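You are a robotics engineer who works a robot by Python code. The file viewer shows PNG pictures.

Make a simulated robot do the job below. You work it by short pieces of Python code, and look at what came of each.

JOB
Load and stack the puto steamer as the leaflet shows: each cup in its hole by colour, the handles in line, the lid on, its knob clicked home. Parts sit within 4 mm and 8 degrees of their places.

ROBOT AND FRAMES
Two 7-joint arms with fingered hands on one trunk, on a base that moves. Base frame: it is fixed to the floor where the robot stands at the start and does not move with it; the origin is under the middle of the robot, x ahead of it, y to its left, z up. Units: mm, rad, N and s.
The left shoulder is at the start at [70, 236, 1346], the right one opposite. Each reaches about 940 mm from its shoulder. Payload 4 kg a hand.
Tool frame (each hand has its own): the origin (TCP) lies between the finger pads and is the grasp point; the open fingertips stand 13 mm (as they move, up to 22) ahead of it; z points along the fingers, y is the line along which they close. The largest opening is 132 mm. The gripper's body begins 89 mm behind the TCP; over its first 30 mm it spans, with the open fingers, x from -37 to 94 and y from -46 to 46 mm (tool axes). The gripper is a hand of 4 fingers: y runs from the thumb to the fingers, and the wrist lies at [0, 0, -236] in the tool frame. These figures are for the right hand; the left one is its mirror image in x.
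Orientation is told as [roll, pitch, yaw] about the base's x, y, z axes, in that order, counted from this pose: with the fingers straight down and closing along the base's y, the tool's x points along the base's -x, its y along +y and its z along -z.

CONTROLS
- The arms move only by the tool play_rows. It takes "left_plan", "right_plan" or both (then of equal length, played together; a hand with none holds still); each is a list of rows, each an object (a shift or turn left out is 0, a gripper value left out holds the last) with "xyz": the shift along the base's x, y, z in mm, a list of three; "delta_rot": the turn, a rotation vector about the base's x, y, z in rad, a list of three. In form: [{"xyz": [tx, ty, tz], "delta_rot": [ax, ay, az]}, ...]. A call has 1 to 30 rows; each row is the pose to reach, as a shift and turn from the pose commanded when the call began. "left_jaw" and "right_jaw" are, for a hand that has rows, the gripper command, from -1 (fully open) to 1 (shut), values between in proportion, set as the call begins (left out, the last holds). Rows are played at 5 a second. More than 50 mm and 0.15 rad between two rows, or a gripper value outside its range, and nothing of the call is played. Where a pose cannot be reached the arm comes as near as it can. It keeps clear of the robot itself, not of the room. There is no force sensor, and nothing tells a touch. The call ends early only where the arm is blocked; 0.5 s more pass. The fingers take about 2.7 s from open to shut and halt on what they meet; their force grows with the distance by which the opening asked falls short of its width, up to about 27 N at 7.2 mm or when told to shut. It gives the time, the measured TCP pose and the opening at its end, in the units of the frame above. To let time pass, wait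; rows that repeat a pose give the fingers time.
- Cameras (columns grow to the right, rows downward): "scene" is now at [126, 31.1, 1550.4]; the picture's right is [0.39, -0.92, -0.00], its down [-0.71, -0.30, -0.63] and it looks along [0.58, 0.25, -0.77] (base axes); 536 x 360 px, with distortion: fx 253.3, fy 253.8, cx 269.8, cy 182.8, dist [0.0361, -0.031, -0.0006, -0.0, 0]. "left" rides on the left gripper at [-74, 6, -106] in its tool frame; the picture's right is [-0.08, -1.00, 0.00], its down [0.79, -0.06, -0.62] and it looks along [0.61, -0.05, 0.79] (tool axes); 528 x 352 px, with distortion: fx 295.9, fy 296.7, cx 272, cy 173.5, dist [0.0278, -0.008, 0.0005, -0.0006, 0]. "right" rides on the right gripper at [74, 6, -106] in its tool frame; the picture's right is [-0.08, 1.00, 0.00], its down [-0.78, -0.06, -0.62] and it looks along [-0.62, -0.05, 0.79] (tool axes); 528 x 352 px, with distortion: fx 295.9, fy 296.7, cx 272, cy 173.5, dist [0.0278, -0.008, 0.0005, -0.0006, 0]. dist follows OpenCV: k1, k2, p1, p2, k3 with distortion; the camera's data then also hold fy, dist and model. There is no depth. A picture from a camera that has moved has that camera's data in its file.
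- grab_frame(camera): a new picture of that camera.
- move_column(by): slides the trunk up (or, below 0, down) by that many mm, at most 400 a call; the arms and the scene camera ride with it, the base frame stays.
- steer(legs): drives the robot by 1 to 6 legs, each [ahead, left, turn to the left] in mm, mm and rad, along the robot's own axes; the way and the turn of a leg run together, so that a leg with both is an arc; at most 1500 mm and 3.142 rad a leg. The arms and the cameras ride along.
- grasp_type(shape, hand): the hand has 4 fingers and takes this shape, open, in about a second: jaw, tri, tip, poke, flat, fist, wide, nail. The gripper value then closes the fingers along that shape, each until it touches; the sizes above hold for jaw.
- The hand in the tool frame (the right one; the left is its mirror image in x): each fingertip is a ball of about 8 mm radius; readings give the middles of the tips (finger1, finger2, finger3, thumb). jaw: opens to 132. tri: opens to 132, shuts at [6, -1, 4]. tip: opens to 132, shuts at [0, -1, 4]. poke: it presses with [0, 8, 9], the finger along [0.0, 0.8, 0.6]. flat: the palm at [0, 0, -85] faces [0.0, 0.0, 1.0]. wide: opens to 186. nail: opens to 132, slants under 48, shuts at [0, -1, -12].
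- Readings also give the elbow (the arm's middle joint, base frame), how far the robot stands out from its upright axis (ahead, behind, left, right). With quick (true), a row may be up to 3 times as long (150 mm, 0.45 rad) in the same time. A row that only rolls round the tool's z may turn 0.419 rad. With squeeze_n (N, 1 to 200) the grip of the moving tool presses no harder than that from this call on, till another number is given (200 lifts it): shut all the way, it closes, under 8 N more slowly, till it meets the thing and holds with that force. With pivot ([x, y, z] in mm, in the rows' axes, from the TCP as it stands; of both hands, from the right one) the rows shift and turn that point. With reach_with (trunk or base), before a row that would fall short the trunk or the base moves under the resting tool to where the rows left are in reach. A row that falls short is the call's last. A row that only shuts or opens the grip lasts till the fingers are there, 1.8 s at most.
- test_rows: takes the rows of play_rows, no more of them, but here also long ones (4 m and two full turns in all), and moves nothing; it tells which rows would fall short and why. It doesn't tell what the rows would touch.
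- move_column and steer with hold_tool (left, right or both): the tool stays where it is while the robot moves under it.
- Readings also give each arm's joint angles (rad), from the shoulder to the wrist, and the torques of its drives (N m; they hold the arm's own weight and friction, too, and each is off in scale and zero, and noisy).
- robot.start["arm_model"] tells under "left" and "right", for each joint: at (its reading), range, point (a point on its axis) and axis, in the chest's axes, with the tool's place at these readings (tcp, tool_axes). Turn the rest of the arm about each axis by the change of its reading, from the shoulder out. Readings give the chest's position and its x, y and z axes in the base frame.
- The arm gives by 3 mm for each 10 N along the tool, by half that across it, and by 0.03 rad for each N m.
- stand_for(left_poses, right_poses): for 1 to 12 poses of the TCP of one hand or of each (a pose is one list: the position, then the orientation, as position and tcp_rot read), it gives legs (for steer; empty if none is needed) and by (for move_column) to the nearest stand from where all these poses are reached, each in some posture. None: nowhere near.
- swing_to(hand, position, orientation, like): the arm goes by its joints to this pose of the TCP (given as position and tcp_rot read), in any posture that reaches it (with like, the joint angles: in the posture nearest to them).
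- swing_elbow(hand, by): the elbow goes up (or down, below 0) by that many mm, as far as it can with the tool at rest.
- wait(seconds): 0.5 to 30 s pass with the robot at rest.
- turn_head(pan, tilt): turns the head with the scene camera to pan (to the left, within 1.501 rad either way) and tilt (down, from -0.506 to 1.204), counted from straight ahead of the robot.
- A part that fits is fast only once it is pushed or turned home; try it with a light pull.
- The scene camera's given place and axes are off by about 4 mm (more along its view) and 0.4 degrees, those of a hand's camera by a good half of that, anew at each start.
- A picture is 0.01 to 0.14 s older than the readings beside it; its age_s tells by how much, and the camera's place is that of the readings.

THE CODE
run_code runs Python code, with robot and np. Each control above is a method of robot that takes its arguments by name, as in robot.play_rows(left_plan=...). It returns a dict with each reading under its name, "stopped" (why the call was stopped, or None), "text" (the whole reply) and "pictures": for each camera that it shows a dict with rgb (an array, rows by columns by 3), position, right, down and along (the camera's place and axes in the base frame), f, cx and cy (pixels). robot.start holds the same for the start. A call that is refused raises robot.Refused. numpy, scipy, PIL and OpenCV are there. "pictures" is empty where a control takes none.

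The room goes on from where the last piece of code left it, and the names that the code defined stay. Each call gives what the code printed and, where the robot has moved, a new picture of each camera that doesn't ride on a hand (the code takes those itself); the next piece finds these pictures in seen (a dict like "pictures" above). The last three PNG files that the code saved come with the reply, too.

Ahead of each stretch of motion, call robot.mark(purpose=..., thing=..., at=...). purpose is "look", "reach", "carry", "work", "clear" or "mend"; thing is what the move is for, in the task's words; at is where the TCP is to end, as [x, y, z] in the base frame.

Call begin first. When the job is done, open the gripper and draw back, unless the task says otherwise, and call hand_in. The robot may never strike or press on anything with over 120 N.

Request:
begin()

```text
The code runs in /workdir/runs/start0.
clock: 0.0
left_position: [417.6, 245.9, 1172.1]
left_tcp_rot: [0.002, 0.003, 0.001]
left_opening: 131.8
left_shape: jaw
left_fingertips: [[-23.8, 74.1, 5.6], [0.3, 74.1, 5.5], [23.1, 74.7, 5.5], [0.4, -76.0, 3.9]]
left_joint angles: [2.29, 0.897, -1.958, 2.225, -1.461, 0.457, -1.873]
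left_joint torques: [11.25, -5.94, 4.69, -2.81, -0.09, 0.13, -0.02]
left_elbow: [256.4, 491.3, 1494.3]
right_position: [455.8, -165.7, 1154.6]
right_tcp_rot: [0.001, 0.001, 0.001]
right_opening: 131.9
right_shape: jaw
right_fingertips: [[23.2, 74.6, 5.0], [0.4, 73.8, 5.7], [-22.6, 74.4, 4.2], [0.2, -75.5, 4.3]]
right_joint angles: [2.077, 0.667, -1.801, 2.068, -1.461, 0.386, 1.377]
right_joint torques: [14.01, -2.41, 5.98, -3.24, 0.06, -0.1, -0.01]
right_elbow: [328.3, -426.3, 1480.8]
trunk travel left (down, up): [-825.0, 115.0]
robot x, y, heading: [0.4, 3.6, -0.001]
stands out: [519.0, 288.0, 565.0, 498.0]
chest position: [3.4, 0.4, 1345.9]
chest axes: [[1.0, 0.0, -0.0032], [0.0, 1.0, -0.0004], [0.0032, 0.0004, 1.0]]
head pan, tilt: [0.405, 0.883]
at 0 s; pictures: scene
```

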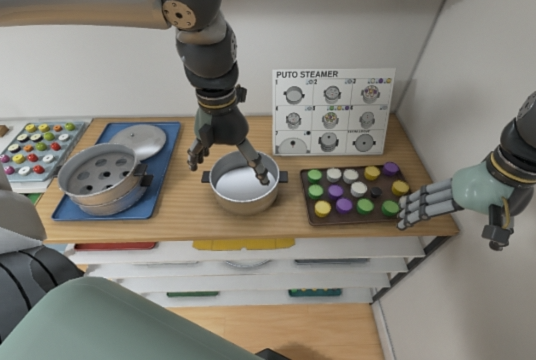

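```python
import cv2, os, pickle
from PIL import Image
print(robot.start.keys())
print({k:v for k,v in robot.start['pictures']['scene'].items() if k!='rgb'})
def save(p,name,scale=2,crop=None):
    im=p['rgb'] if isinstance(p,dict) else p
    if crop: im=im[crop[1]:crop[3],crop[0]:crop[2]]
    im=cv2.resize(im,None,fx=scale,fy=scale,interpolation=cv2.INTER_CUBIC)
    Image.fromarray(im).save(name)
P={}
for c in ['scene','left','right']:
    r=robot.grab_frame(camera=c)
    P[c]=r['pictures'][c]
    print(c,{k:v for k,v in P[c].items() if k!='rgb'})
    save(P[c],c+'.png',3 if c=='scene' else 2)
print(robot.start['arm_model'])
```

```text
dict_keys(['stopped', 'text', 'clock', 'left_position', 'left_tcp_rot', 'left_opening', 'left_shape', 'left_fingertips', 'left_joint angles', 'left_joint torques', 'left_elbow', 'right_position', 'right_tcp_rot', 'right_opening', 'right_shape', 'right_fingertips', 'right_joint angles', 'right_joint torques', 'right_elbow', 'trunk travel left (down, up)', 'robot x, y, heading', 'stands out', 'chest position', 'chest axes', 'head pan, tilt', 'pictures', 'arm_model'])
{'position': array([ 126. ,   31.1, 1550.4]), 'right': array([ 3.946e-01, -9.189e-01, -9.000e-04]), 'down': array([-0.7118, -0.305 , -0.6327]), 'along': array([ 0.5811,  0.2503, -0.7744]), 'f': 253.3, 'cx': 269.8, 'cy': 182.8, 'fy': 253.8, 'dist': array([ 0.0361, -0.031 , -0.0006, -0.    ,  0.    ]), 'model': 'radial', 'age_s': 0.039}
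scene {'position': array([ 126. ,   31.1, 1550.4]), 'right': array([ 3.946e-01, -9.189e-01, -9.000e-04]), 'down': array([-0.7118, -0.305 , -0.6327]), 'along': array([ 0.5811,  0.2503, -0.7744]), 'f': 253.3, 'cx': 269.8, 'cy': 182.8, 'fy': 253.8, 'dist': array([ 0.0361, -0.031 , -0.0006, -0.    ,  0.    ]), 'model': 'radial', 'age_s': 0.039}
left {'position': array([ 491.7,  251. , 1278.4]), 'right': array([ 0.0774, -0.997 ,  0.0017]), 'down': array([-0.7835, -0.0598,  0.6186]), 'along': array([-0.6167, -0.0491, -0.7857]), 'f': 295.9, 'cx': 272.0, 'cy': 173.5, 'fy': 296.7, 'dist': array([ 0.0278, -0.008 ,  0.0005, -0.0006,  0.    ]), 'model': 'radial', 'age_s': 0.024}
right {'position': array([ 382.2, -159.6, 1258.8]), 'right': array([ 0.077 ,  0.9971, -0.001 ]), 'down': array([ 0.786 , -0.06  ,  0.6152]), 'along': array([ 0.6134, -0.0482, -0.7883]), 'f': 295.9, 'cx': 272.0, 'cy': 173.5, 'fy': 296.7, 'dist': array([ 0.0278, -0.008 ,  0.0005, -0.0006,  0.    ]), 'model': 'radial', 'age_s': 0.033}
{'left': {'at': [2.28917, 0.8978, -1.95774, 2.22582, -1.46119, 0.45658, -1.87326], 'range': [[-1.15192, 2.96706], [-0.40143, 2.56563], [-2.56563, 2.56563], [0.03491, 2.51327], [-1.46608, 1.46608], [-2.00713, 2.00713], [-3.00197, 3.00197]], 'point': [[65.7, 161.8, 0.6], [65.7, 235.0, 0.6], [114.4, 316.5, 43.5], [253.1, 488.4, 149.8], [376.2, 235.1, 136.8], [409.6, 245.5, 66.5], [409.9, 245.5, 11.5]], 'axis': [[0.0, -1.0, -0.0004], [-0.6606, -0.0003, 0.7507], [-0.468, -0.7818, -0.4121], [0.3902, 0.2356, -0.8901], [-0.8542, -0.2682, -0.4455], [-0.2989, 0.9543, -0.0013], [-0.0052, -0.0003, 1.0]], 'slides': [False, False, False, False, False, False, False], 'tcp': [410.8, 245.6, -169.9], 'tool_axes': [[-1.0, -0.0011, -0.0052], [-0.0011, 1.0, 0.0003], [0.0052, 0.0003, -1.0]]}, 'right':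 {'at': [2.07694, 0.66689, -1.80153, 2.06891, -1.46049, 0.38589, 1.37794], 'range': [[-1.15192, 2.96706], [-0.40143, 2.56563], [-2.56563, 2.56563], [0.03491, 2.51327], [-1.46608, 1.46608], [-2.00713, 2.00713], [-3.00197, 3.00197]], 'point': [[65.7, -162.8, 0.4], [65.7, -236.0, 0.4], [137.2, -300.5, 40.3], [324.0, -426.9, 136.4], [417.4, -161.4, 120.2], [446.8, -167.0, 47.7], [447.1, -167.0, -7.3]], 'axis': [[0.0, -1.0, -0.0004], [0.4876, 0.0003, -0.8731], [0.6861, -0.6186, 0.3829], [-0.3511, 0.1794, 0.919], [0.9071, -0.178, 0.3814], [0.1919, 0.9814, 0.0014], [0.0055, 0.0004, -1.0]], 'slides': [False, False, False, False, False, False, False], 'tcp': [448.1, -166.9, -188.6], 'tool_axes': [[-1.0, 0.0002, -0.0055], [0.0002, 1.0, 0.0004], [0.0055, 0.0004, -1.0]]}}
at 0 s; pictures: scene.png, left.png, right.png
```

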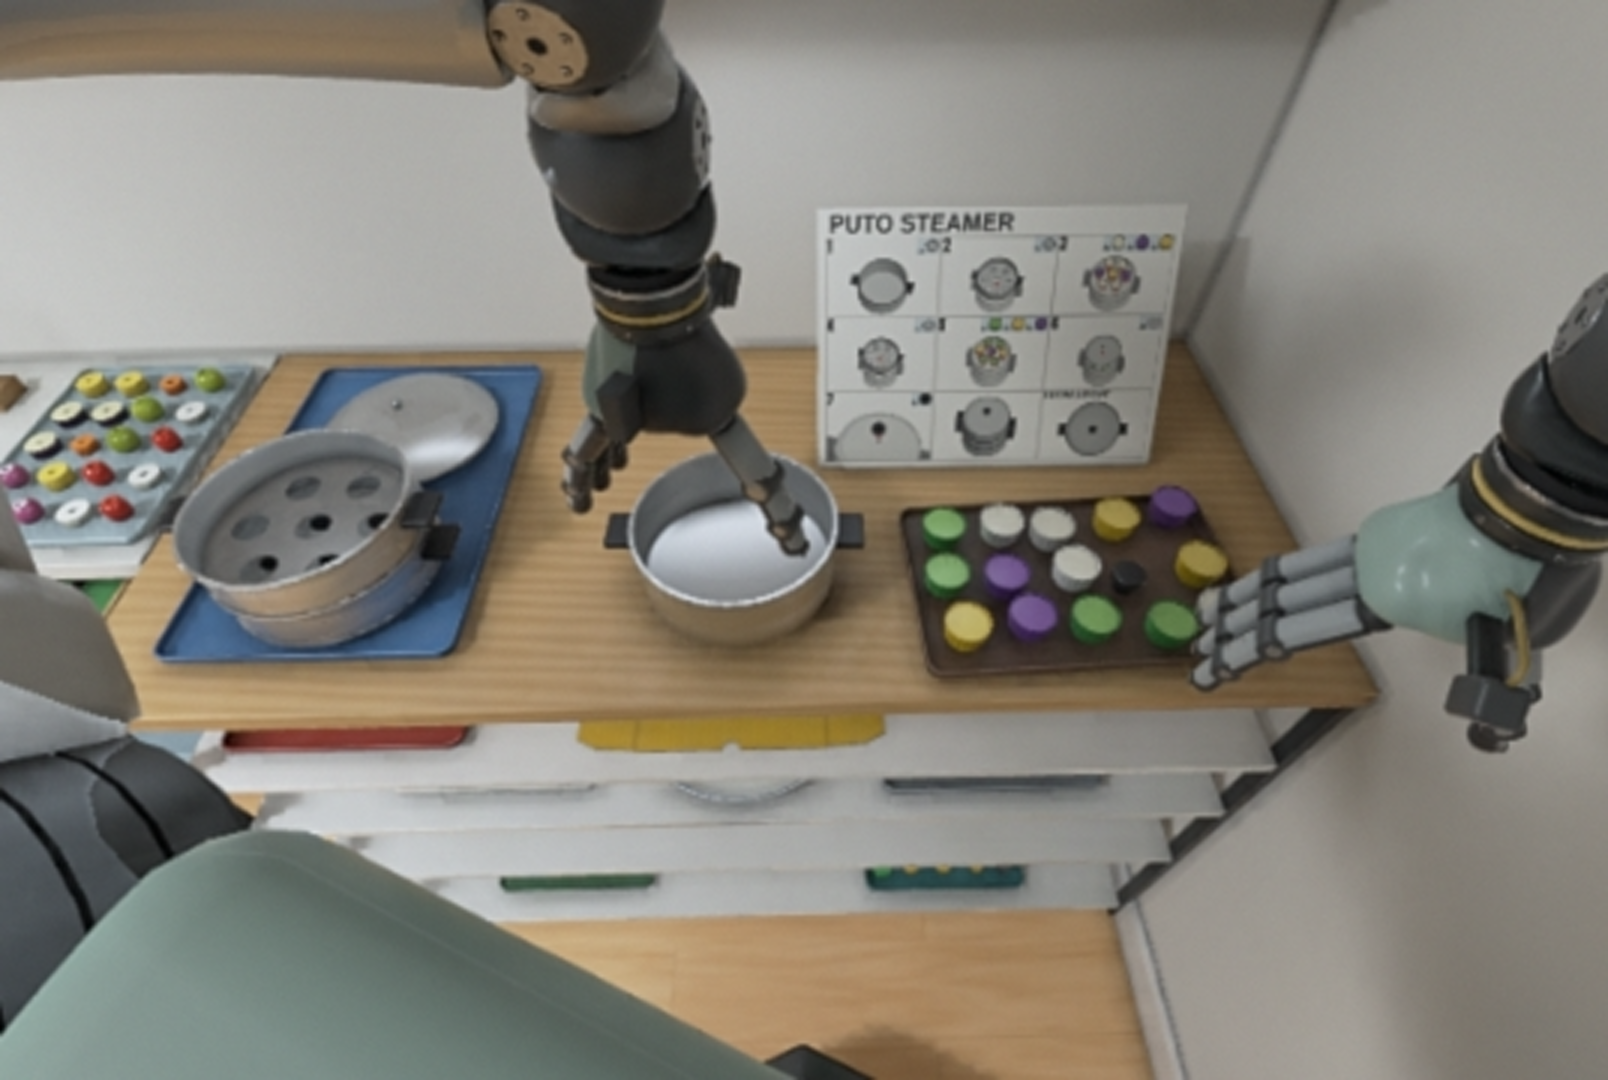

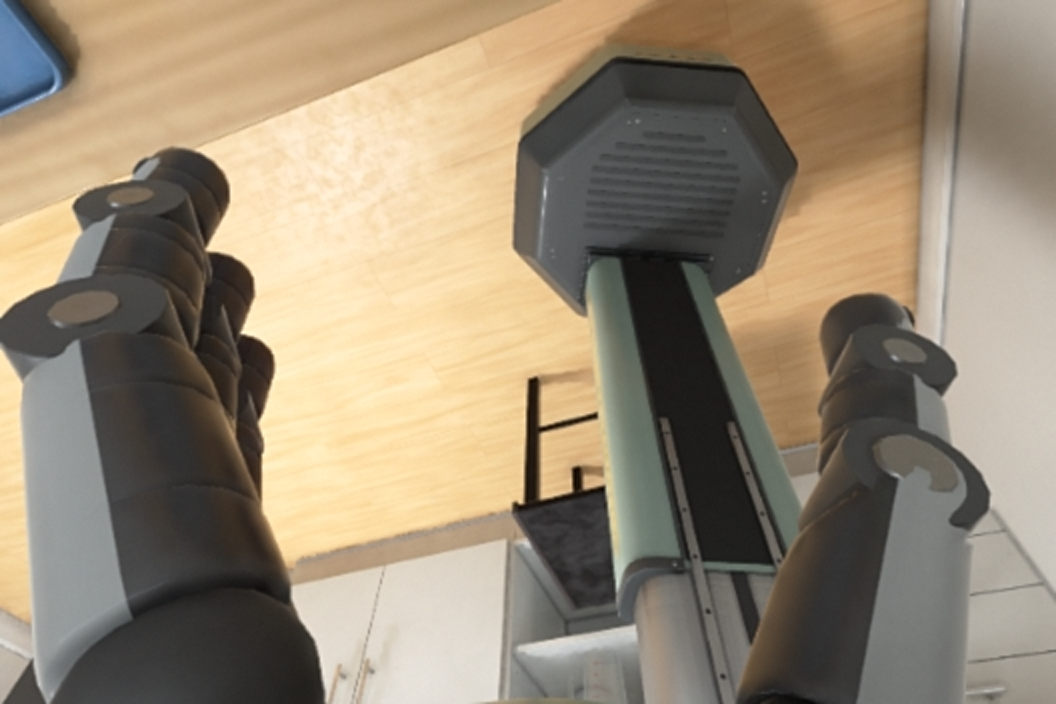

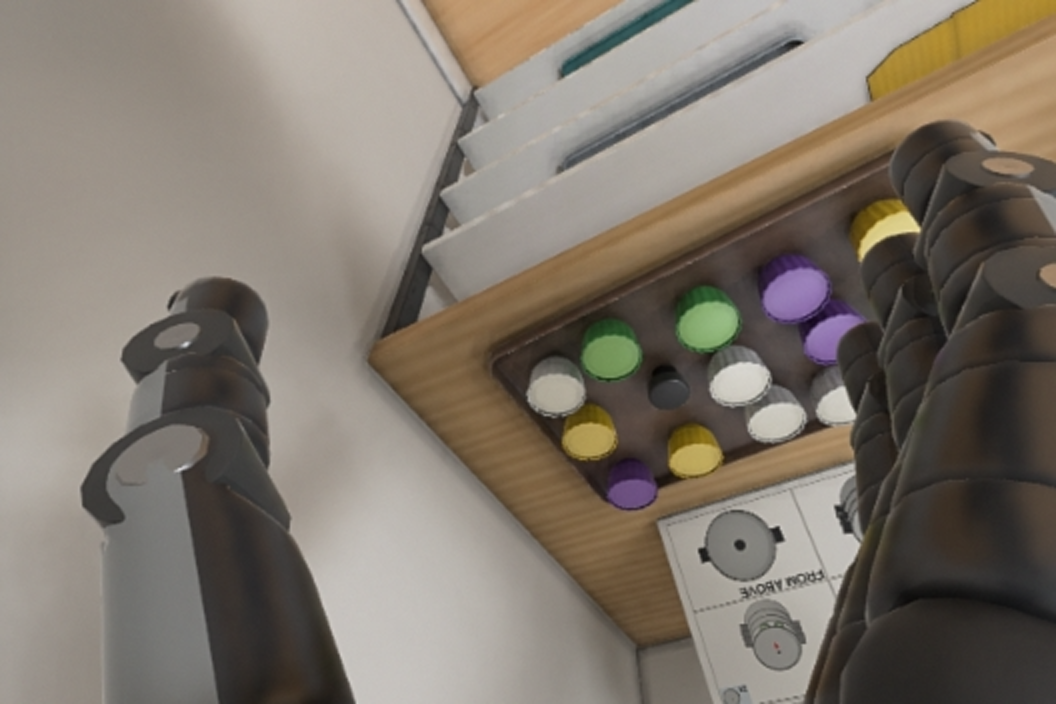

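```python
save(P['scene'],'a.png',9,(265,60,405,165))
save(P['scene'],'b.png',8,(45,110,195,230))
save(P['scene'],'c.png',6,(195,140,425,235))
```

```text
at 0 s; pictures: a.png, b.png, c.png
```

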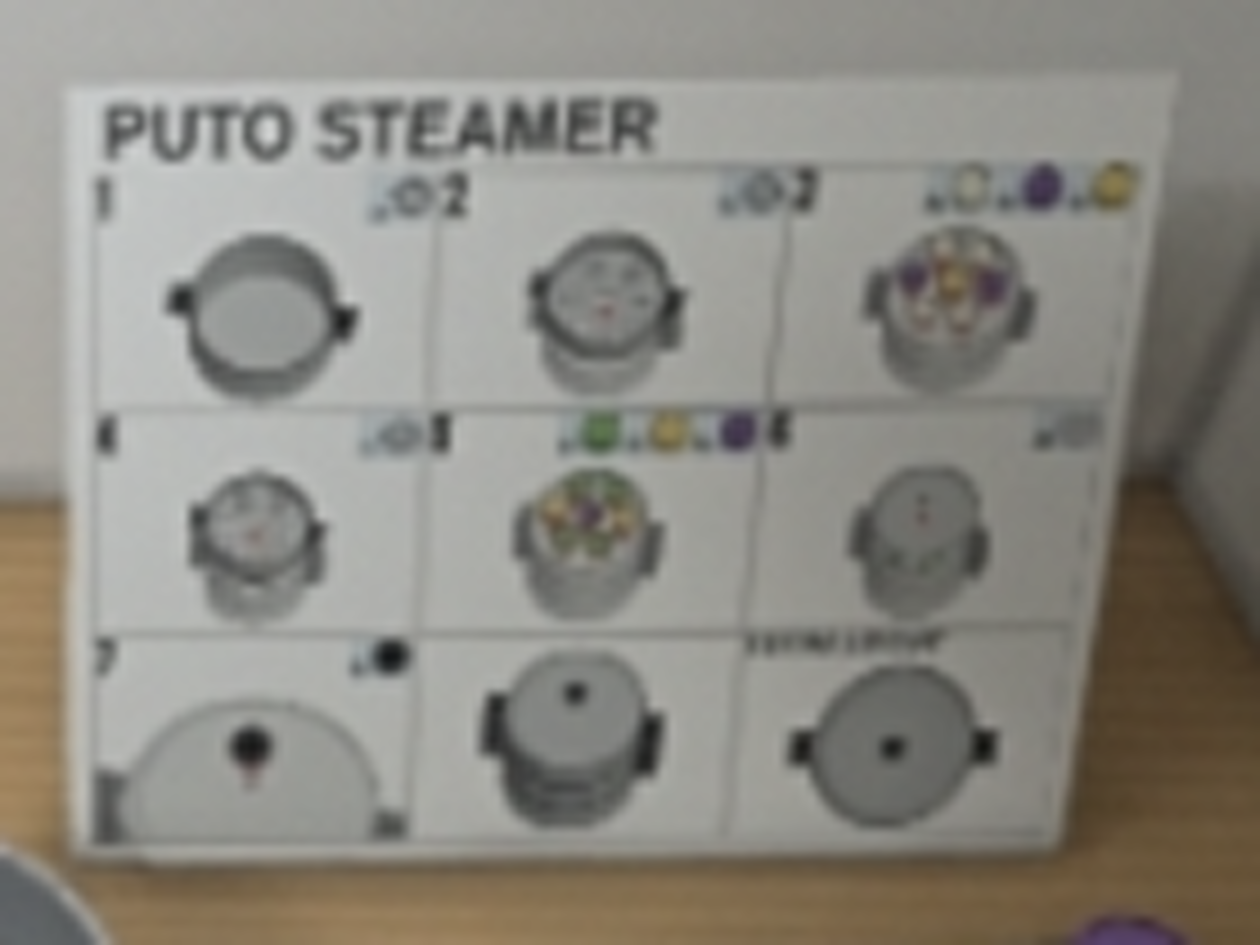

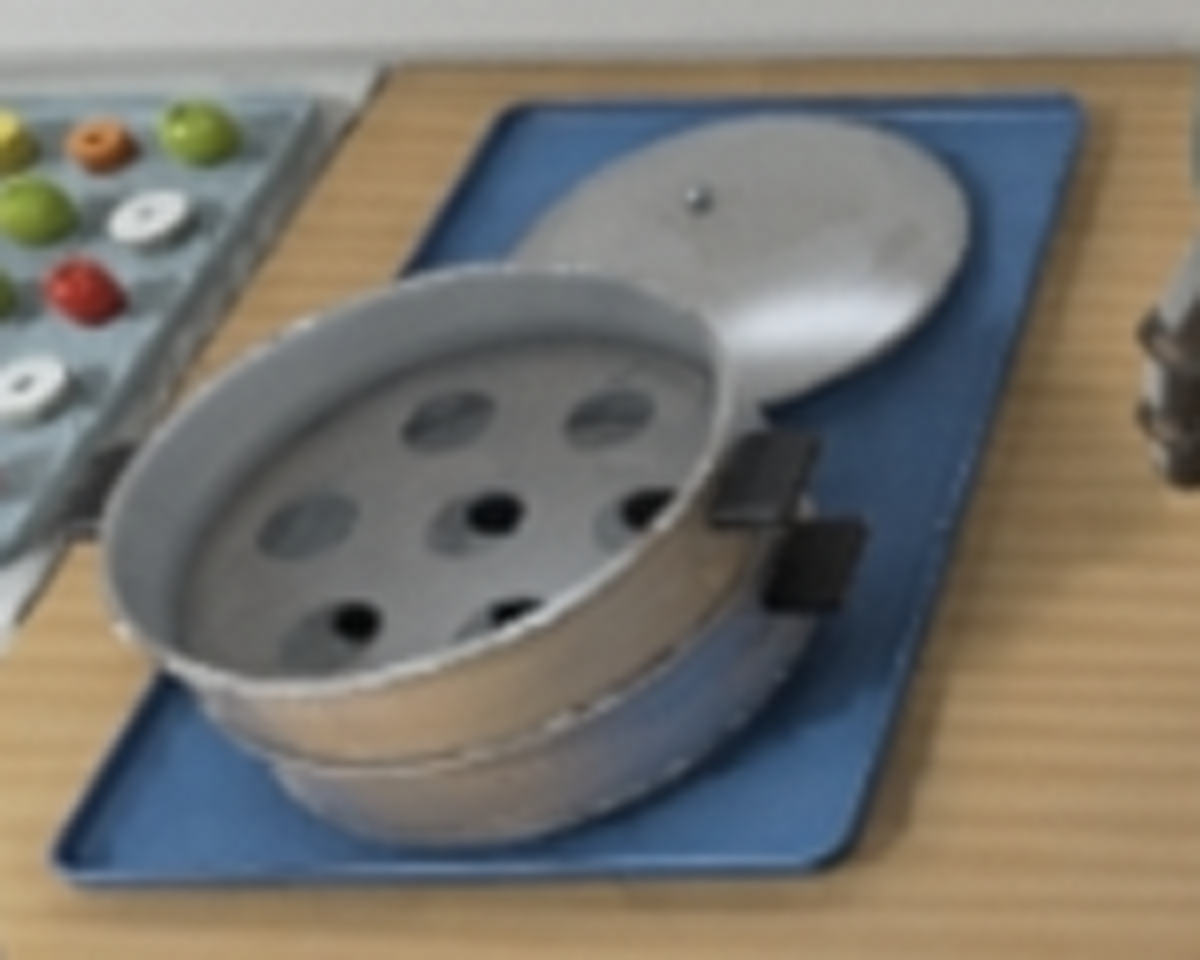

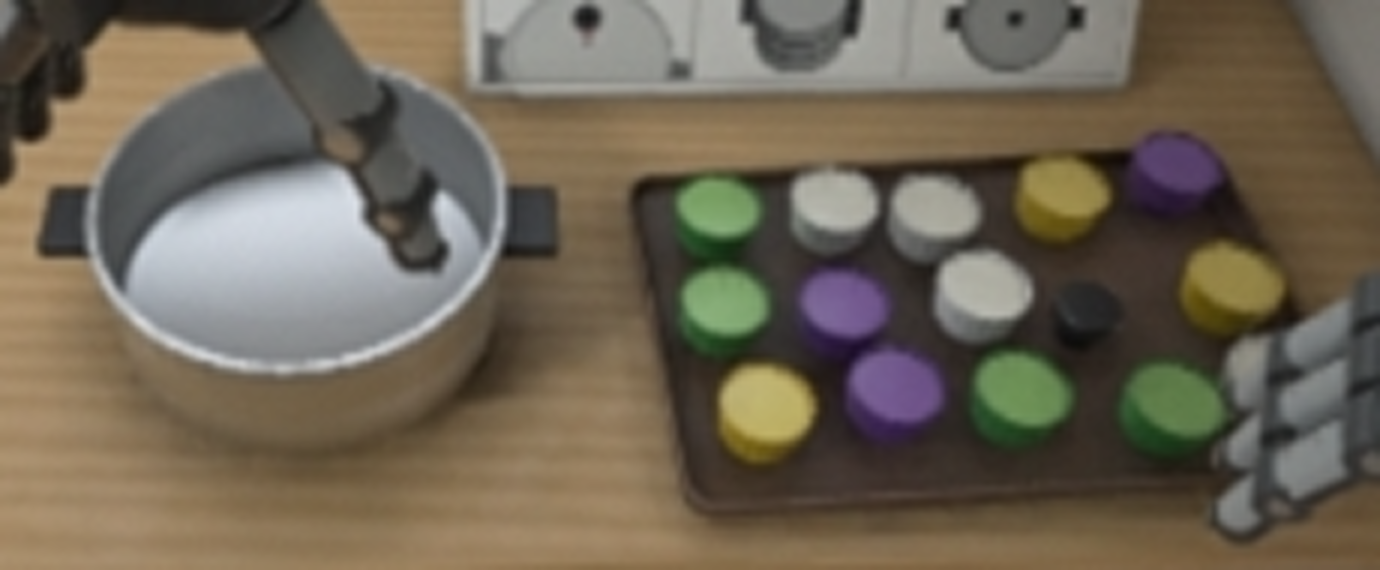

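```python
from scipy.spatial.transform import Rotation as Rot
from scipy.optimize import least_squares
np.set_printoptions(precision=2,suppress=True,linewidth=160)
def K(p): return np.array([[p['f'],0,p['cx']],[0,p['fy'],p['cy']],[0,0,1.]])
def Rc(p):
    M=np.array([p['right'],p['down'],p['along']],float)
    U,S,Vt=np.linalg.svd(M); return U@Vt
def ray(p,uv):
    n=cv2.undistortPoints(np.array(uv,float).reshape(-1,1,2),K(p),np.array(p['dist'],float)).reshape(-1,2)
    d=np.c_[n,np.ones(len(n))]@Rc(p)
    d/=np.linalg.norm(d,axis=1)[:,None]
    return d if np.ndim(uv)>1 else d[0]
def proj(p,X):
    X=np.array(X,float); Y=(X.reshape(-1,3)-p['position'])@Rc(p).T
    x=Y[:,0]/Y[:,2]; y=Y[:,1]/Y[:,2]; r2=x*x+y*y
    k1,k2,p1,p2,k3=p['dist']
    s=1+k1*r2+k2*r2*r2+k3*r2**3
    u=(x*s+2*p1*x*y+p2*(r2+2*x*x))*p['f']+p['cx']; v=(y*s+p1*(r2+2*y*y)+2*p2*x*y)*p['fy']+p['cy']
    o=np.c_[u,v]
    return o if X.ndim>1 else o[0]
def onz(p,uv,z):
    d=ray(p,uv); o=np.array(p['position'])
    if d.ndim==1: return o+d*(z-o[2])/d[2]
    return o+d*((z-o[2])/d[:,2])[:,None]
def tri(*obs):
    A=np.zeros((3,3));b=np.zeros(3)
    for p,uv in obs:
        d=ray(p,uv);M=np.eye(3)-np.outer(d,d);A+=M;b+=M@p['position']
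    X=np.linalg.solve(A,b)
    return X,[np.round(proj(p,X)-uv,1) for p,uv in obs]
def cz(x,y,s,c): return np.array([(x+.5)/s-.5+c[0],(y+.5)/s-.5+c[1]])
S=P['scene'];Rr=P['right']
pairs={'purpleB':((1177,163),(632,487)),'yellowB':((1063,188),(695,457)),'yellowR':((1233,277),(589,439)),'green4':((1173,398),(611,357)),'green3':((1022,385),(708,326)),'purpleF':((895,383),(795,296)),'whiteM':((984,285),(739,384)),'white2':((935,208),(775,422)),'knob':((1088,307),(669,393))}
for k,(a,b) in pairs.items():
    print(k,*tri((S,cz(*a,6,(195,140))),(Rr,cz(*b,2,(0,0)))))
print('corner',*tri((S,cz(1378,692,3,(0,0))),(Rr,cz(369,357,2,(0,0)))))
print('corner back',*tri((S,cz(1187,341,3,(0,0))),(Rr,cz(638,648,2,(0,0)))))
print('leaflet br',*tri((S,cz(1148,463,3,(0,0))),(Rr,cz(658,522,2,(0,0)))))
save(Rr,'a.png',5,(230,80,470,270))
```

```text
purpleB [ 835.   -113.48  903.58] [array([-0.8,  1.1]), array([-0.4,  2.3])]
yellowB [792.28 -58.03 904.88] [array([-0.3,  0.5]), array([-0.1,  1. ])]
yellowR [ 759.67 -151.02  907.59] [array([-0.3,  0.5]), array([-0.1,  1.1])]
green4 [ 667.33 -131.35  909.17] [array([-0.,  0.]), array([0. , 0.1])]
green3 [644.5  -60.64 909.29] [array([-0.1,  0.3]), array([0.1, 0.6])]
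purpleF [624.1   -1.57 906.06] [array([ 0., -0.]), array([-0. , -0.1])]
whiteM [704.14 -30.81 907.39] [array([-0. ,  0.1]), array([0. , 0.3])]
white2 [750.21   4.67 905.84] [array([-0. ,  0.1]), array([-0. ,  0.2])]
knob [713.54 -84.46 903.78] [array([-0.1,  0.2]), array([0. , 0.5])]
corner [ 622.59 -295.67  950.31] [array([0.1, 0.4]), array([0.5, 0.7])]
corner back [1201.18  -98.81  877.14] [array([-0.7,  0.5]), array([-0.6,  1.2])]
leaflet br [915.78 -82.8  882.96] [array([-0.4,  0.4]), array([-0.2,  0.9])]
at 0 s; pictures: a.png
```

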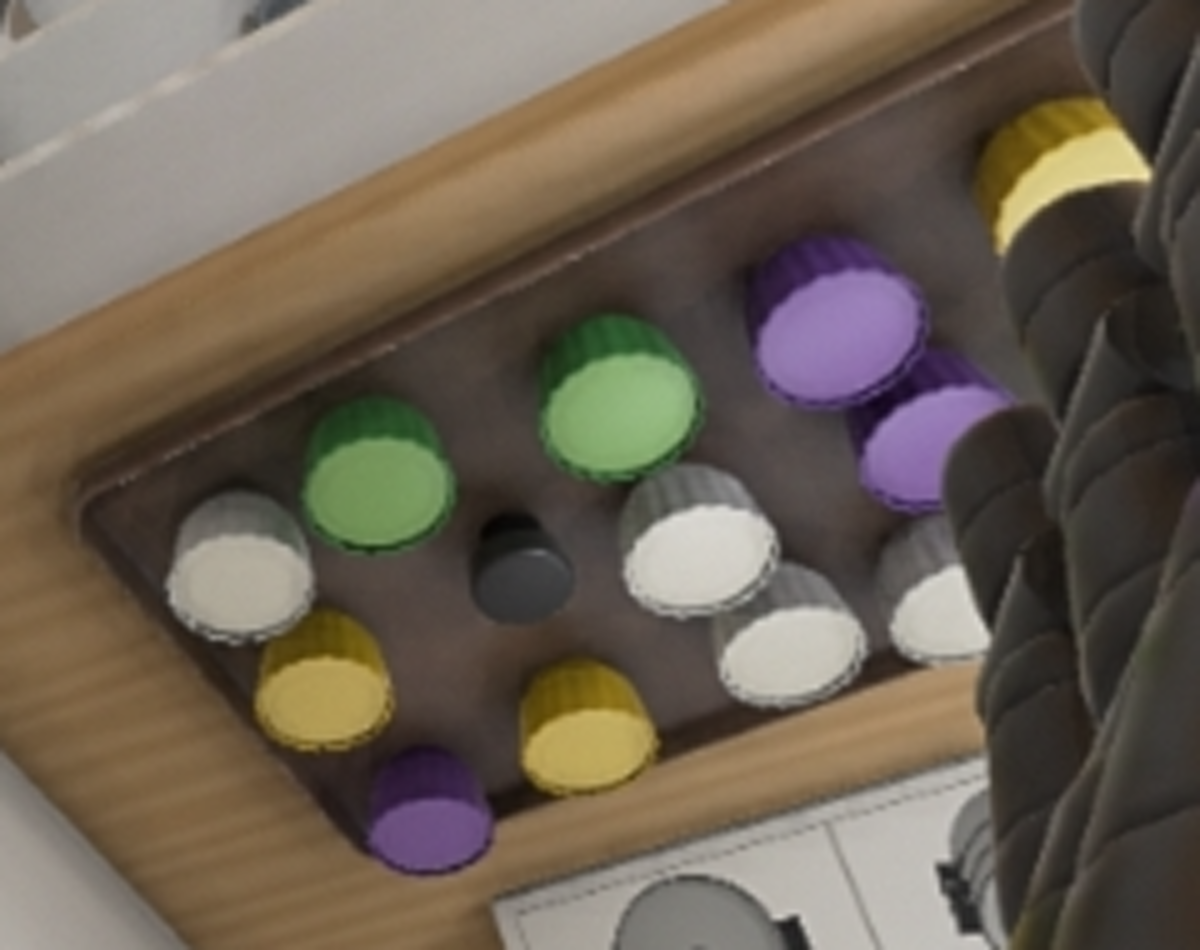

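```python
def ortho(p,z,x0,x1,y0,y1,s=1.0,th=0.0,grid=50,name=None):
    # picture up = +a, left = +b ; (a,b) axes rotated by th
    aa=np.arange(x1,x0,-1/s); bb=np.arange(y1,y0,-1/s)
    A,B=np.meshgrid(aa,bb,indexing='ij')
    c,sn=np.cos(th),np.sin(th)
    X=np.stack([A*c-B*sn,A*sn+B*c,np.full_like(A,z)],-1).reshape(-1,3)
    uv=proj(p,X).astype(np.float32).reshape(A.shape+(2,))
    im=cv2.remap(p['rgb'],uv[...,0],uv[...,1],cv2.INTER_CUBIC)
    if grid:
        for a in np.arange(np.ceil(x0/grid)*grid,x1,grid):
            r=int((x1-a)*s); cv2.line(im,(0,r),(10,r),(255,0,0),1); cv2.putText(im,str(int(a)),(12,r+4),0,0.4,(255,0,0),1)
            for b in np.arange(np.ceil(y0/grid)*grid,y1,grid):
                cv2.circle(im,(int((y1-b)*s),r),1,(255,0,0),-1)
        for b in np.arange(np.ceil(y0/grid)*grid,y1,grid):
            q=int((y1-b)*s); cv2.line(im,(q,0),(q,10),(255,0,0),1); cv2.putText(im,str(int(b)),(q-12,22),0,0.4,(255,0,0),1)
    if name: Image.fromarray(im).save(name)
    return im
for uv in [(130,728),(1378,692),(1187,341),(280,355)]:
    print(onz(S,cz(*uv,3,(0,0)),870))
ortho(S,870,400,1100,-650,750,1.2,0.405,name='a.png')
def fitcirc(p,uvs,z=None,r=None,x0=None):
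    uvs=np.array(uvs,float)
    def f(q):
        zz=z if z is not None else q[2]; rr=r if r is not None else q[2]
        X=onz(p,uvs,zz); return np.hypot(X[:,0]-q[0],X[:,1]-q[1])-rr
    X=onz(p,uvs,z if z is not None else 950).mean(0)
    s=least_squares(f,[X[0],X[1],100 if r is None else 950]); return s.x,np.round(s.fun,1)
pot=[cz(*q,6,(195,140)) for q in [(92,220),(110,290),(170,345),(280,368),(400,342),(480,280),(505,210),(480,135),(420,80),(220,70),(140,115),(103,170)]]
for z in [940,960,980]: print(z,fitcirc(S,pot,z))
t1=[cz(*q,8,(45,110)) for q in [(105,550),(125,630),(200,678),(320,690),(450,655),(580,590),(680,500),(722,400),(705,315),(620,275),(500,268),(360,300),(220,380),(130,480)]]
for z in [960,980,1000]: print(z,fitcirc(S,t1,z))
lid=[cz(*q,8,(45,110)) for q in [(520,255),(600,175),(700,128),(800,115),(900,135),(962,190),(965,260),(910,335),(820,390)]]
for z in [875,885]: print(z,fitcirc(S,lid,z))
```

```text
[173.77 766.28 870.  ]
[ 690.56 -339.15  870.  ]
[1217.76 -102.53  870.  ]
[ 666.86 1096.64  870.  ]
940 (array([589.99, 320.22, 110.62]), array([-1.6,  0.1,  1.5, -0.3, -0.4,  0.9,  0.3, -1.8,  0.5,  0.9,  1.3, -1.2]))
960 (array([574.79, 310.75, 107.  ]), array([-1.6,  0.1,  1.4, -0.3, -0.4,  0.8,  0.3, -1.8,  0.5,  0.8,  1.2, -1.2]))
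980 (array([559.59, 301.27, 103.37]), array([-1.5,  0.1,  1.4, -0.3, -0.4,  0.8,  0.3, -1.7,  0.5,  0.8,  1.2, -1.2]))
960 (array([415.39, 744.86, 111.27]), array([-0.1,  1.5,  1.9,  2.3, -1.5, -2.3, -1.6, -1.1,  4.1,  0.9, -0.5, -0.3, -1.8, -1.3]))
980 (array([405.58, 720.68, 107.5 ]), array([-0.1,  1.4,  1.8,  2.2, -1.5, -2.2, -1.6, -1.1,  3.9,  0.9, -0.5, -0.3, -1.8, -1.3]))
1000 (array([395.78, 696.5 , 103.73]), array([-0.1,  1.4,  1.8,  2.2, -1.4, -2.1, -1.5, -1.1,  3.8,  0.8, -0.4, -0.3, -1.7, -1.2]))
875 (array([617.48, 811.03, 110.59]), array([-3. , -0. ,  3.4,  1.4, -1.8, -2.1, -0.4,  1. ,  1.5]))
885 (array([610.2 , 799.49, 108.95]), array([-2.9, -0. ,  3.4,  1.3, -1.8, -2.1, -0.4,  1. ,  1.5]))
at 0 s; pictures: a.png
```

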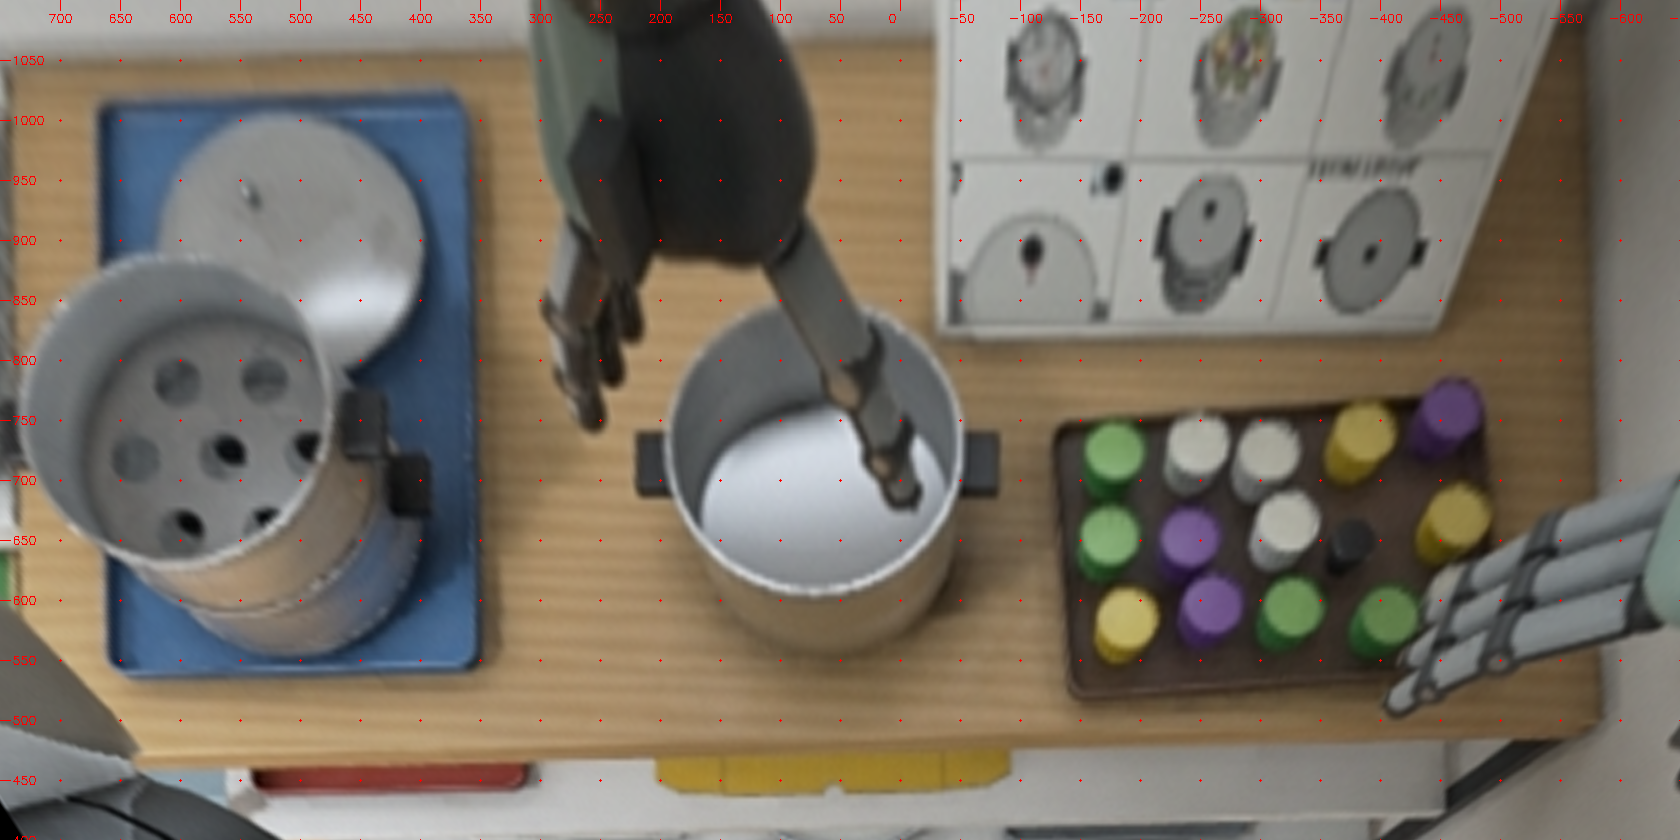

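```python
import time
L=P['left']
for z in [0,100,200,250]:
    print(z,[onz(L,cz(*q,2,(0,0)),z)[:2] for q in [(615,58),(737,65),(797,160),(520,140),(515,245),(605,45),(730,55)]])
print('table edge in left', [onz(L,cz(*q,2,(0,0)),870) for q in [(0,222),(555,0)]])
print('table edge scene', [onz(S,cz(*q,3,(0,0)),870) for q in [(200,730),(700,715),(1300,706)]])
print('lowest shelf/leg', onz(S,cz(1118,912,3,(0,0)),0))
print(tri((S,cz(1118,912,3,(0,0))),(Rr,cz(470,92,2,(0,0)))))
TH=0.42
def T(a,b,z,th=None):
    th=TH if th is None else th
    return np.array([a*np.cos(th)-b*np.sin(th),a*np.sin(th)+b*np.cos(th),z])
def AB(X):
    X=np.array(X,float); return np.array([X[0]*np.cos(TH)+X[1]*np.sin(TH),-X[0]*np.sin(TH)+X[1]*np.cos(TH),X[2]])
Y=TH+np.pi/2
def PP(a,b,z,yaw=Y): return list(T(a,b,z,0.405))+[0,0,yaw]
r=robot.stand_for(left_poses=[PP(660,630,985),PP(655,185,1020),PP(655,185,1120),PP(895,508,925),PP(655,65,1150)],right_poses=[PP(660,390,985),PP(660,390,925),PP(655,-55,1020),PP(720,-440,895),PP(560,-440,895),PP(655,65,1130)])
print(r['text'])
for z in [890,900,910,920,930]: print(z,onz(S,cz(697,200,8,(45,110)),z))
```

```text
0 [array([223.96,  88.05]), array([ 229.18, -155.92]), array([  50.84, -340.68]), array([ 49.19, 267.3 ]), array([-203.33,  266.48]), array([245.37, 111.05]), array([ 245.91, -137.08])]
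100 [array([244.9 , 100.79]), array([ 249.71, -124.09]), array([  85.33, -294.4 ]), array([ 83.8 , 266.02]), array([-148.97,  265.27]), array([264.64, 122.  ]), array([ 265.14, -106.72])]
200 [array([265.85, 113.54]), array([270.25, -92.26]), array([ 119.81, -248.11]), array([118.42, 264.75]), array([-94.6 , 264.06]), array([283.91, 132.94]), array([284.37, -76.37])]
250 [array([276.32, 119.91]), array([280.52, -76.35]), array([ 137.06, -224.97]), array([135.72, 264.11]), array([-67.41, 263.45]), array([293.54, 138.42]), array([293.98, -61.19])]
table edge in left [array([258.25, 635.89, 870.  ]), array([434.66, 239.53, 870.  ])]
table edge scene [array([199.59, 701.82, 870.  ]), array([401.68, 267.92, 870.  ]), array([ 643.58, -268.63,  870.  ])]
lowest shelf/leg [ 708.29 -347.99    0.  ]
(array([ 679.22, -326.17,   81.78]), [array([-0.3, -0.4]), array([-0.6, -0.4])])
legs: None
by: None
890 [632.07 842.35 890.  ]
900 [624.41 830.07 900.  ]
910 [616.75 817.79 910.  ]
920 [609.08 805.5  920.  ]
930 [601.42 793.22 930.  ]
at 0 s; pictures: scene
```

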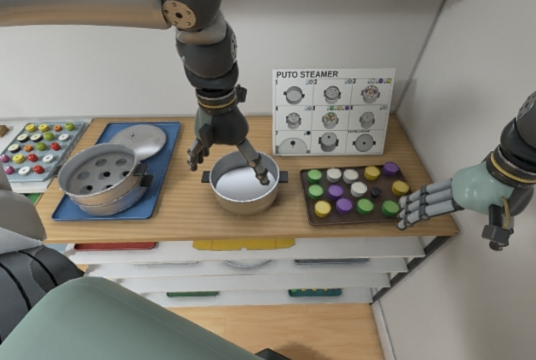

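```python
R0=np.diag([-1.,1,-1])
def RPY(r): return Rot.from_euler('xyz',r).as_matrix()@R0
def toRPY(R): return Rot.from_matrix(R@R0).as_euler('xyz')
def Rz(a): return Rot.from_rotvec([0,0,a]).as_matrix()
AM=robot.start['arm_model']
def rod(a,t):
    Kx=np.array([[0,-a[2],a[1]],[a[2],0,-a[0]],[-a[1],a[0],0]]); return np.eye(3)+np.sin(t)*Kx+(1-np.cos(t))*Kx@Kx
def fk(h,q,pts=False):
    m=AM[h]; R=np.eye(3); t=np.zeros(3); ps=[]
    for i in range(7):
        a=np.array(m['axis'][i]);a/=np.linalg.norm(a);p=np.array(m['point'][i])
        ps.append(R@p+t)
        Ri=rod(a,q[i]-m['at'][i]); t=R@(p-Ri@p)+t; R=R@Ri
    out=(R@np.array(m['tcp'])+t, R@np.array(m['tool_axes']).T)
    return out+(ps,) if pts else out
def ik(h,p,R,q0=None):
    m=AM[h]; lo,hi=np.array(m['range']).T; q0=np.array(m['at'] if q0 is None else q0); q0=np.clip(q0,lo+.011,hi-.011)
    def f(q):
        pp,RR=fk(h,q); return np.r_[pp-p,300*Rot.from_matrix(RR@R.T).as_rotvec(),0.5*(q-q0)]
    s=least_squares(f,q0,bounds=(lo+.01,hi-.01),max_nfev=60); return s.x,np.linalg.norm(s.fun[:6])
def reach(h,abz,yawrel,a0,b0,col,tilt=0):
    p=np.array(abz,float)-[a0+3,b0,1346+col]
    return ik(h,p,Rot.from_rotvec([0,-tilt,0]).as_matrix()@RPY([0,0,yawrel]))
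print([AB(T(a,b,0,0.405)) for a,b in [(660,510),(655,65),(895,508),(720,-440),(560,-440)]])
H=np.pi/2
tests=[('left',(668,620,925),H),('left',(668,620,1100),H),('left',(656,175,1020),H),('left',(656,175,1120),H),('left',(903,495,912),H),('left',(656,55,1170),H),
('right',(668,380,925),H),('right',(668,380,1100),H),('right',(656,-65,1020),H),('right',(713,-450,895),H),('right',(553,-450,895),H),('right',(656,55,1170),H)]
for a0,b0,col in [(160,200,0),(160,200,-100),(160,200,-180),(160,150,-100),(160,100,-100)]:
    print(a0,b0,col,[round(reach(h,p,y,a0,b0,col)[1]) for h,p,y in tests])
```

```text
[array([667.58, 500.04,   0.  ]), array([655.9 ,  55.17,   0.  ]), array([902.52, 494.52,   0.  ]), array([ 713.32, -450.75,    0.  ]), array([ 553.34, -448.35,    0.  ])]
160 200 0 [0, 0, 0, 0, 21, 0, 8, 2, 0, 0, 0, 0]
160 200 -100 [0, 0, 0, 0, 14, 0, 2, 8, 0, 0, 0, 0]
160 200 -180 [0, 15, 0, 0, 17, 0, 3, 14, 0, 0, 32, 0]
160 150 -100 [0, 0, 0, 0, 18, 0, 34, 38, 0, 0, 0, 0]
160 100 -100 [0, 16, 0, 0, 25, 0, 66, 68, 0, 0, 0, 0]
at 0 s; pictures: none, as the robot has not moved
```

```python
tests2=[('left',(668,620,925),H,0),('left',(668,620,1080),H,0),('left',(656,175,1020),H,0),('left',(656,175,1100),H,0),('left',(903,495,912),H,0),('left',(903,495,912),H,0.3),('left',(656,55,1170),H,0),
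('right',(668,380,925),H,0),('right',(668,380,1080),H,0),('right',(656,-65,1020),H,0),('right',(713,-450,895),H,0),('right',(713,-450,1000),H,0),('right',(553,-450,895),H,0),('right',(656,55,1170),H,0)]
for h,p,y,t in tests2:
    q,e=reach(h,p,y,170,220,-50,t); print(h,p,t,q,round(e,1))
for a0,b0,col in [(170,200,0),(170,220,0),(170,240,0),(170,240,-50),(170,240,-100),(185,220,-50),(170,280,-50)]:
    print(a0,b0,col,[round(reach(h,p,y,a0,b0,col,t)[1]) for h,p,y,t in tests2])
```

```text
left (668, 620, 925) 0 [ 1.84  1.05 -2.15  1.73 -1.22  0.08 -0.92] 0.0
left (668, 620, 1080) 0 [ 2.26  1.02 -2.23  1.77 -1.46  0.32 -0.92] 0.0
left (656, 175, 1020) 0 [ 1.82  0.06 -1.78  1.58 -1.38  0.25 -0.05] 0.0
left (656, 175, 1100) 0 [ 1.97  0.06 -1.73  1.56 -1.44  0.4  -0.08] 0.0
left (903, 495, 912) 0 [ 1.55  0.08 -2.56  0.37 -1.02  0.87 -0.99] 7.9
left (903, 495, 912) 0.3 [ 1.59  0.5  -1.95  1.04 -1.    0.03 -0.97] 0.0
left (656, 55, 1170) 0 [ 2.17 -0.35 -1.84  1.05 -1.46  0.72 -0.21] 0.0
right (668, 380, 925) 0 [ 1.71 -0.35 -2.03  1.09 -1.17  0.34 -0.09] 0.0
right (668, 380, 1080) 0 [ 2.14 -0.34 -2.07  1.23 -1.06  0.73  0.05] 0.0
right (656, -65, 1020) 0 [ 2.06  0.87 -2.12  1.96 -1.31  0.23 -0.54] 0.0
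right (713, -450, 895) 0 [ 1.64  0.84 -2.56  0.62 -0.95  0.75 -1.57] 0.0
right (713, -450, 1000) 0 [ 1.85  0.84 -2.56  0.61 -1.25  0.73 -1.78] 0.0
right (553, -450, 895) 0 [ 1.91  1.48 -2.27  1.32 -1.24  0.12 -1.72] 0.0
right (656, 55, 1170) 0 [ 2.26  0.57 -1.92  1.87 -1.45  0.56 -0.34] 0.0
170 200 0 [0, 0, 0, 0, 14, 0, 0, 4, 0, 0, 0, 0, 0, 0]
170 220 0 [0, 0, 0, 0, 13, 0, 0, 0, 0, 0, 0, 0, 0, 0]
170 240 0 [0, 0, 0, 0, 12, 0, 1, 0, 0, 0, 3, 1, 0, 0]
170 240 -50 [0, 0, 0, 0, 7, 0, 5, 0, 0, 0, 1, 4, 0, 0]
170 240 -100 [0, 0, 0, 0, 5, 0, 9, 0, 0, 0, 1, 10, 0, 0]
185 220 -50 [0, 0, 0, 0, 0, 0, 0, 0, 0, 0, 0, 0, 0, 0]
170 280 -50 [0, 0, 0, 0, 7, 0, 29, 0, 0, 0, 20, 23, 0, 0]
at 0 s; pictures: none, as the robot has not moved
```

```python
robot.mark(purpose='look',thing='room above the steamer',at=[455.8,-165.7,1154.6])
r=robot.turn_head(pan=0.405,tilt=0.25)
S1=r['pictures']['scene']; save(S1,'a.png',3)
print({k:v for k,v in S1.items() if k!='rgb'})
```

```text
Traceback (most recent call last):
  File "code8", line 3, in <module>
    S1=r['pictures']['scene']; save(S1,'a.png',3)
       ~~~~~~~~~~~~~^^^^^^^^^
KeyError: 'scene'
at 1 s; pictures: scene
```

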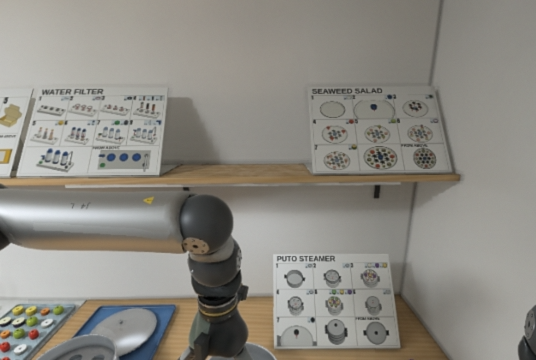

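```python
S1=seen['scene']
def ona(p,uv,a):
    d=ray(p,uv); n=np.array([np.cos(TH),np.sin(TH),0]); o=p['position']; return o+d*(a-o@n)/(d@n)
print('wall a', AB(onz(S,cz(1187,341,3,(0,0)),870)),AB(onz(S,cz(280,355,3,(0,0)),870)))
for uv in [(200,165),(280,165),(378,197)]: print(AB(ona(S1,uv,1068)))
d=T(170,230,0)[:2]-np.array([0.4,3.6]); ph=TH
V=np.array([[np.sin(ph),-(1-np.cos(ph))],[1-np.cos(ph),np.sin(ph)]])/ph
leg=np.linalg.solve(V,d); print(leg)
robot.mark(purpose='reach',thing='steamer tier',at=list(T(588,476,1172)))
r=robot.steer(legs=[[float(leg[0]),float(leg[1]),ph]]); print(r['text'])
r=robot.turn_head(pan=0.0,tilt=1.0); print(r['stopped'])
```

```text
wall a [1070.11 -590.17  870.  ] [1056.07  729.41  870.  ]
[1068.    219.85 1434.98]
[1068.    -74.22 1434.13]
[1068.   -450.11 1308.4 ]
[118.04 258.85]
clock: 3.9
left_position: [337.5, 674.9, 1171.0]
left_tcp_rot: [-0.002, 0.003, 0.427]
left_opening: 131.8
left_shape: jaw
left_fingertips: [[-23.8, 74.1, 5.6], [0.3, 74.1, 5.5], [23.1, 74.7, 5.5], [0.4, -76.0, 3.9]]
left_joint angles: [2.288, 0.897, -1.958, 2.225, -1.461, 0.457, -1.874]
left_joint torques: [11.81, -6.21, 5.39, -2.73, -0.06, 0.18, 0.12]
left_elbow: [87.9, 827.3, 1495.4]
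right_position: [543.4, 313.9, 1154.1]
right_tcp_rot: [-0.003, 0.003, 0.427]
right_opening: 131.9
right_shape: jaw
right_fingertips: [[23.2, 74.6, 5.0], [0.4, 73.8, 5.7], [-22.6, 74.4, 4.2], [0.2, -75.5, 4.3]]
right_joint angles: [2.077, 0.665, -1.803, 2.066, -1.461, 0.387, 1.377]
right_joint torques: [14.62, -1.65, 6.17, -3.12, -0.1, -0.08, -0.05]
right_elbow: [535.6, 25.0, 1480.1]
trunk travel left (down, up): [-825.0, 115.0]
robot x, y, heading: [61.8, 277.4, 0.422]
stands out: [520.0, 288.0, 567.0, 496.0]
chest position: [62.8, 280.1, 1347.2]
chest axes: [[0.9103, 0.4138, -0.0037], [-0.4139, 0.9103, -0.0019], [0.0026, 0.0033, 1.0]]
head pan, tilt: [0.405, 0.251]
None
at 5 s; pictures: scene
```

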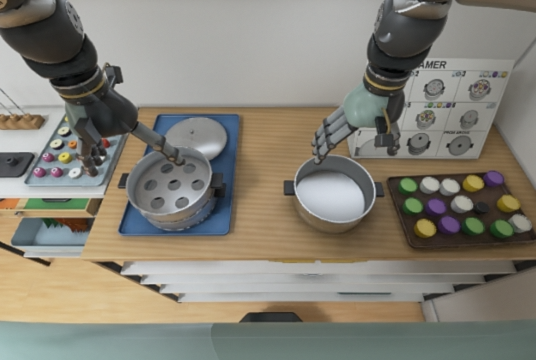

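```python
def grab(cs=('scene','left','right')):
    return {c:robot.grab_frame(camera=c)['pictures'][c] for c in cs}
P2=grab()
save(P2['scene'],'a.png',3); save(P2['left'],'b.png',2); save(P2['right'],'c.png',3)
for c in P2: print({k:v for k,v in P2[c].items() if k in('position','right','down','along')})
```

```text
{'position': array([ 173.8,  327.7, 1541.8]), 'right': array([ 0.41, -0.91,  0.  ]), 'down': array([-0.77, -0.35, -0.54]), 'along': array([ 0.49,  0.22, -0.84])}
{'position': array([ 404.4,  708. , 1278.5]), 'right': array([ 0.48, -0.87, -0.  ]), 'down': array([-0.69, -0.38,  0.62]), 'along': array([-0.54, -0.3 , -0.79])}
{'position': array([ 474. ,  288. , 1258.2]), 'right': array([-0.34,  0.94, -0.  ]), 'down': array([0.74, 0.27, 0.62]), 'along': array([ 0.58,  0.21, -0.79])}
at 5 s; pictures: a.png, b.png, c.png
```

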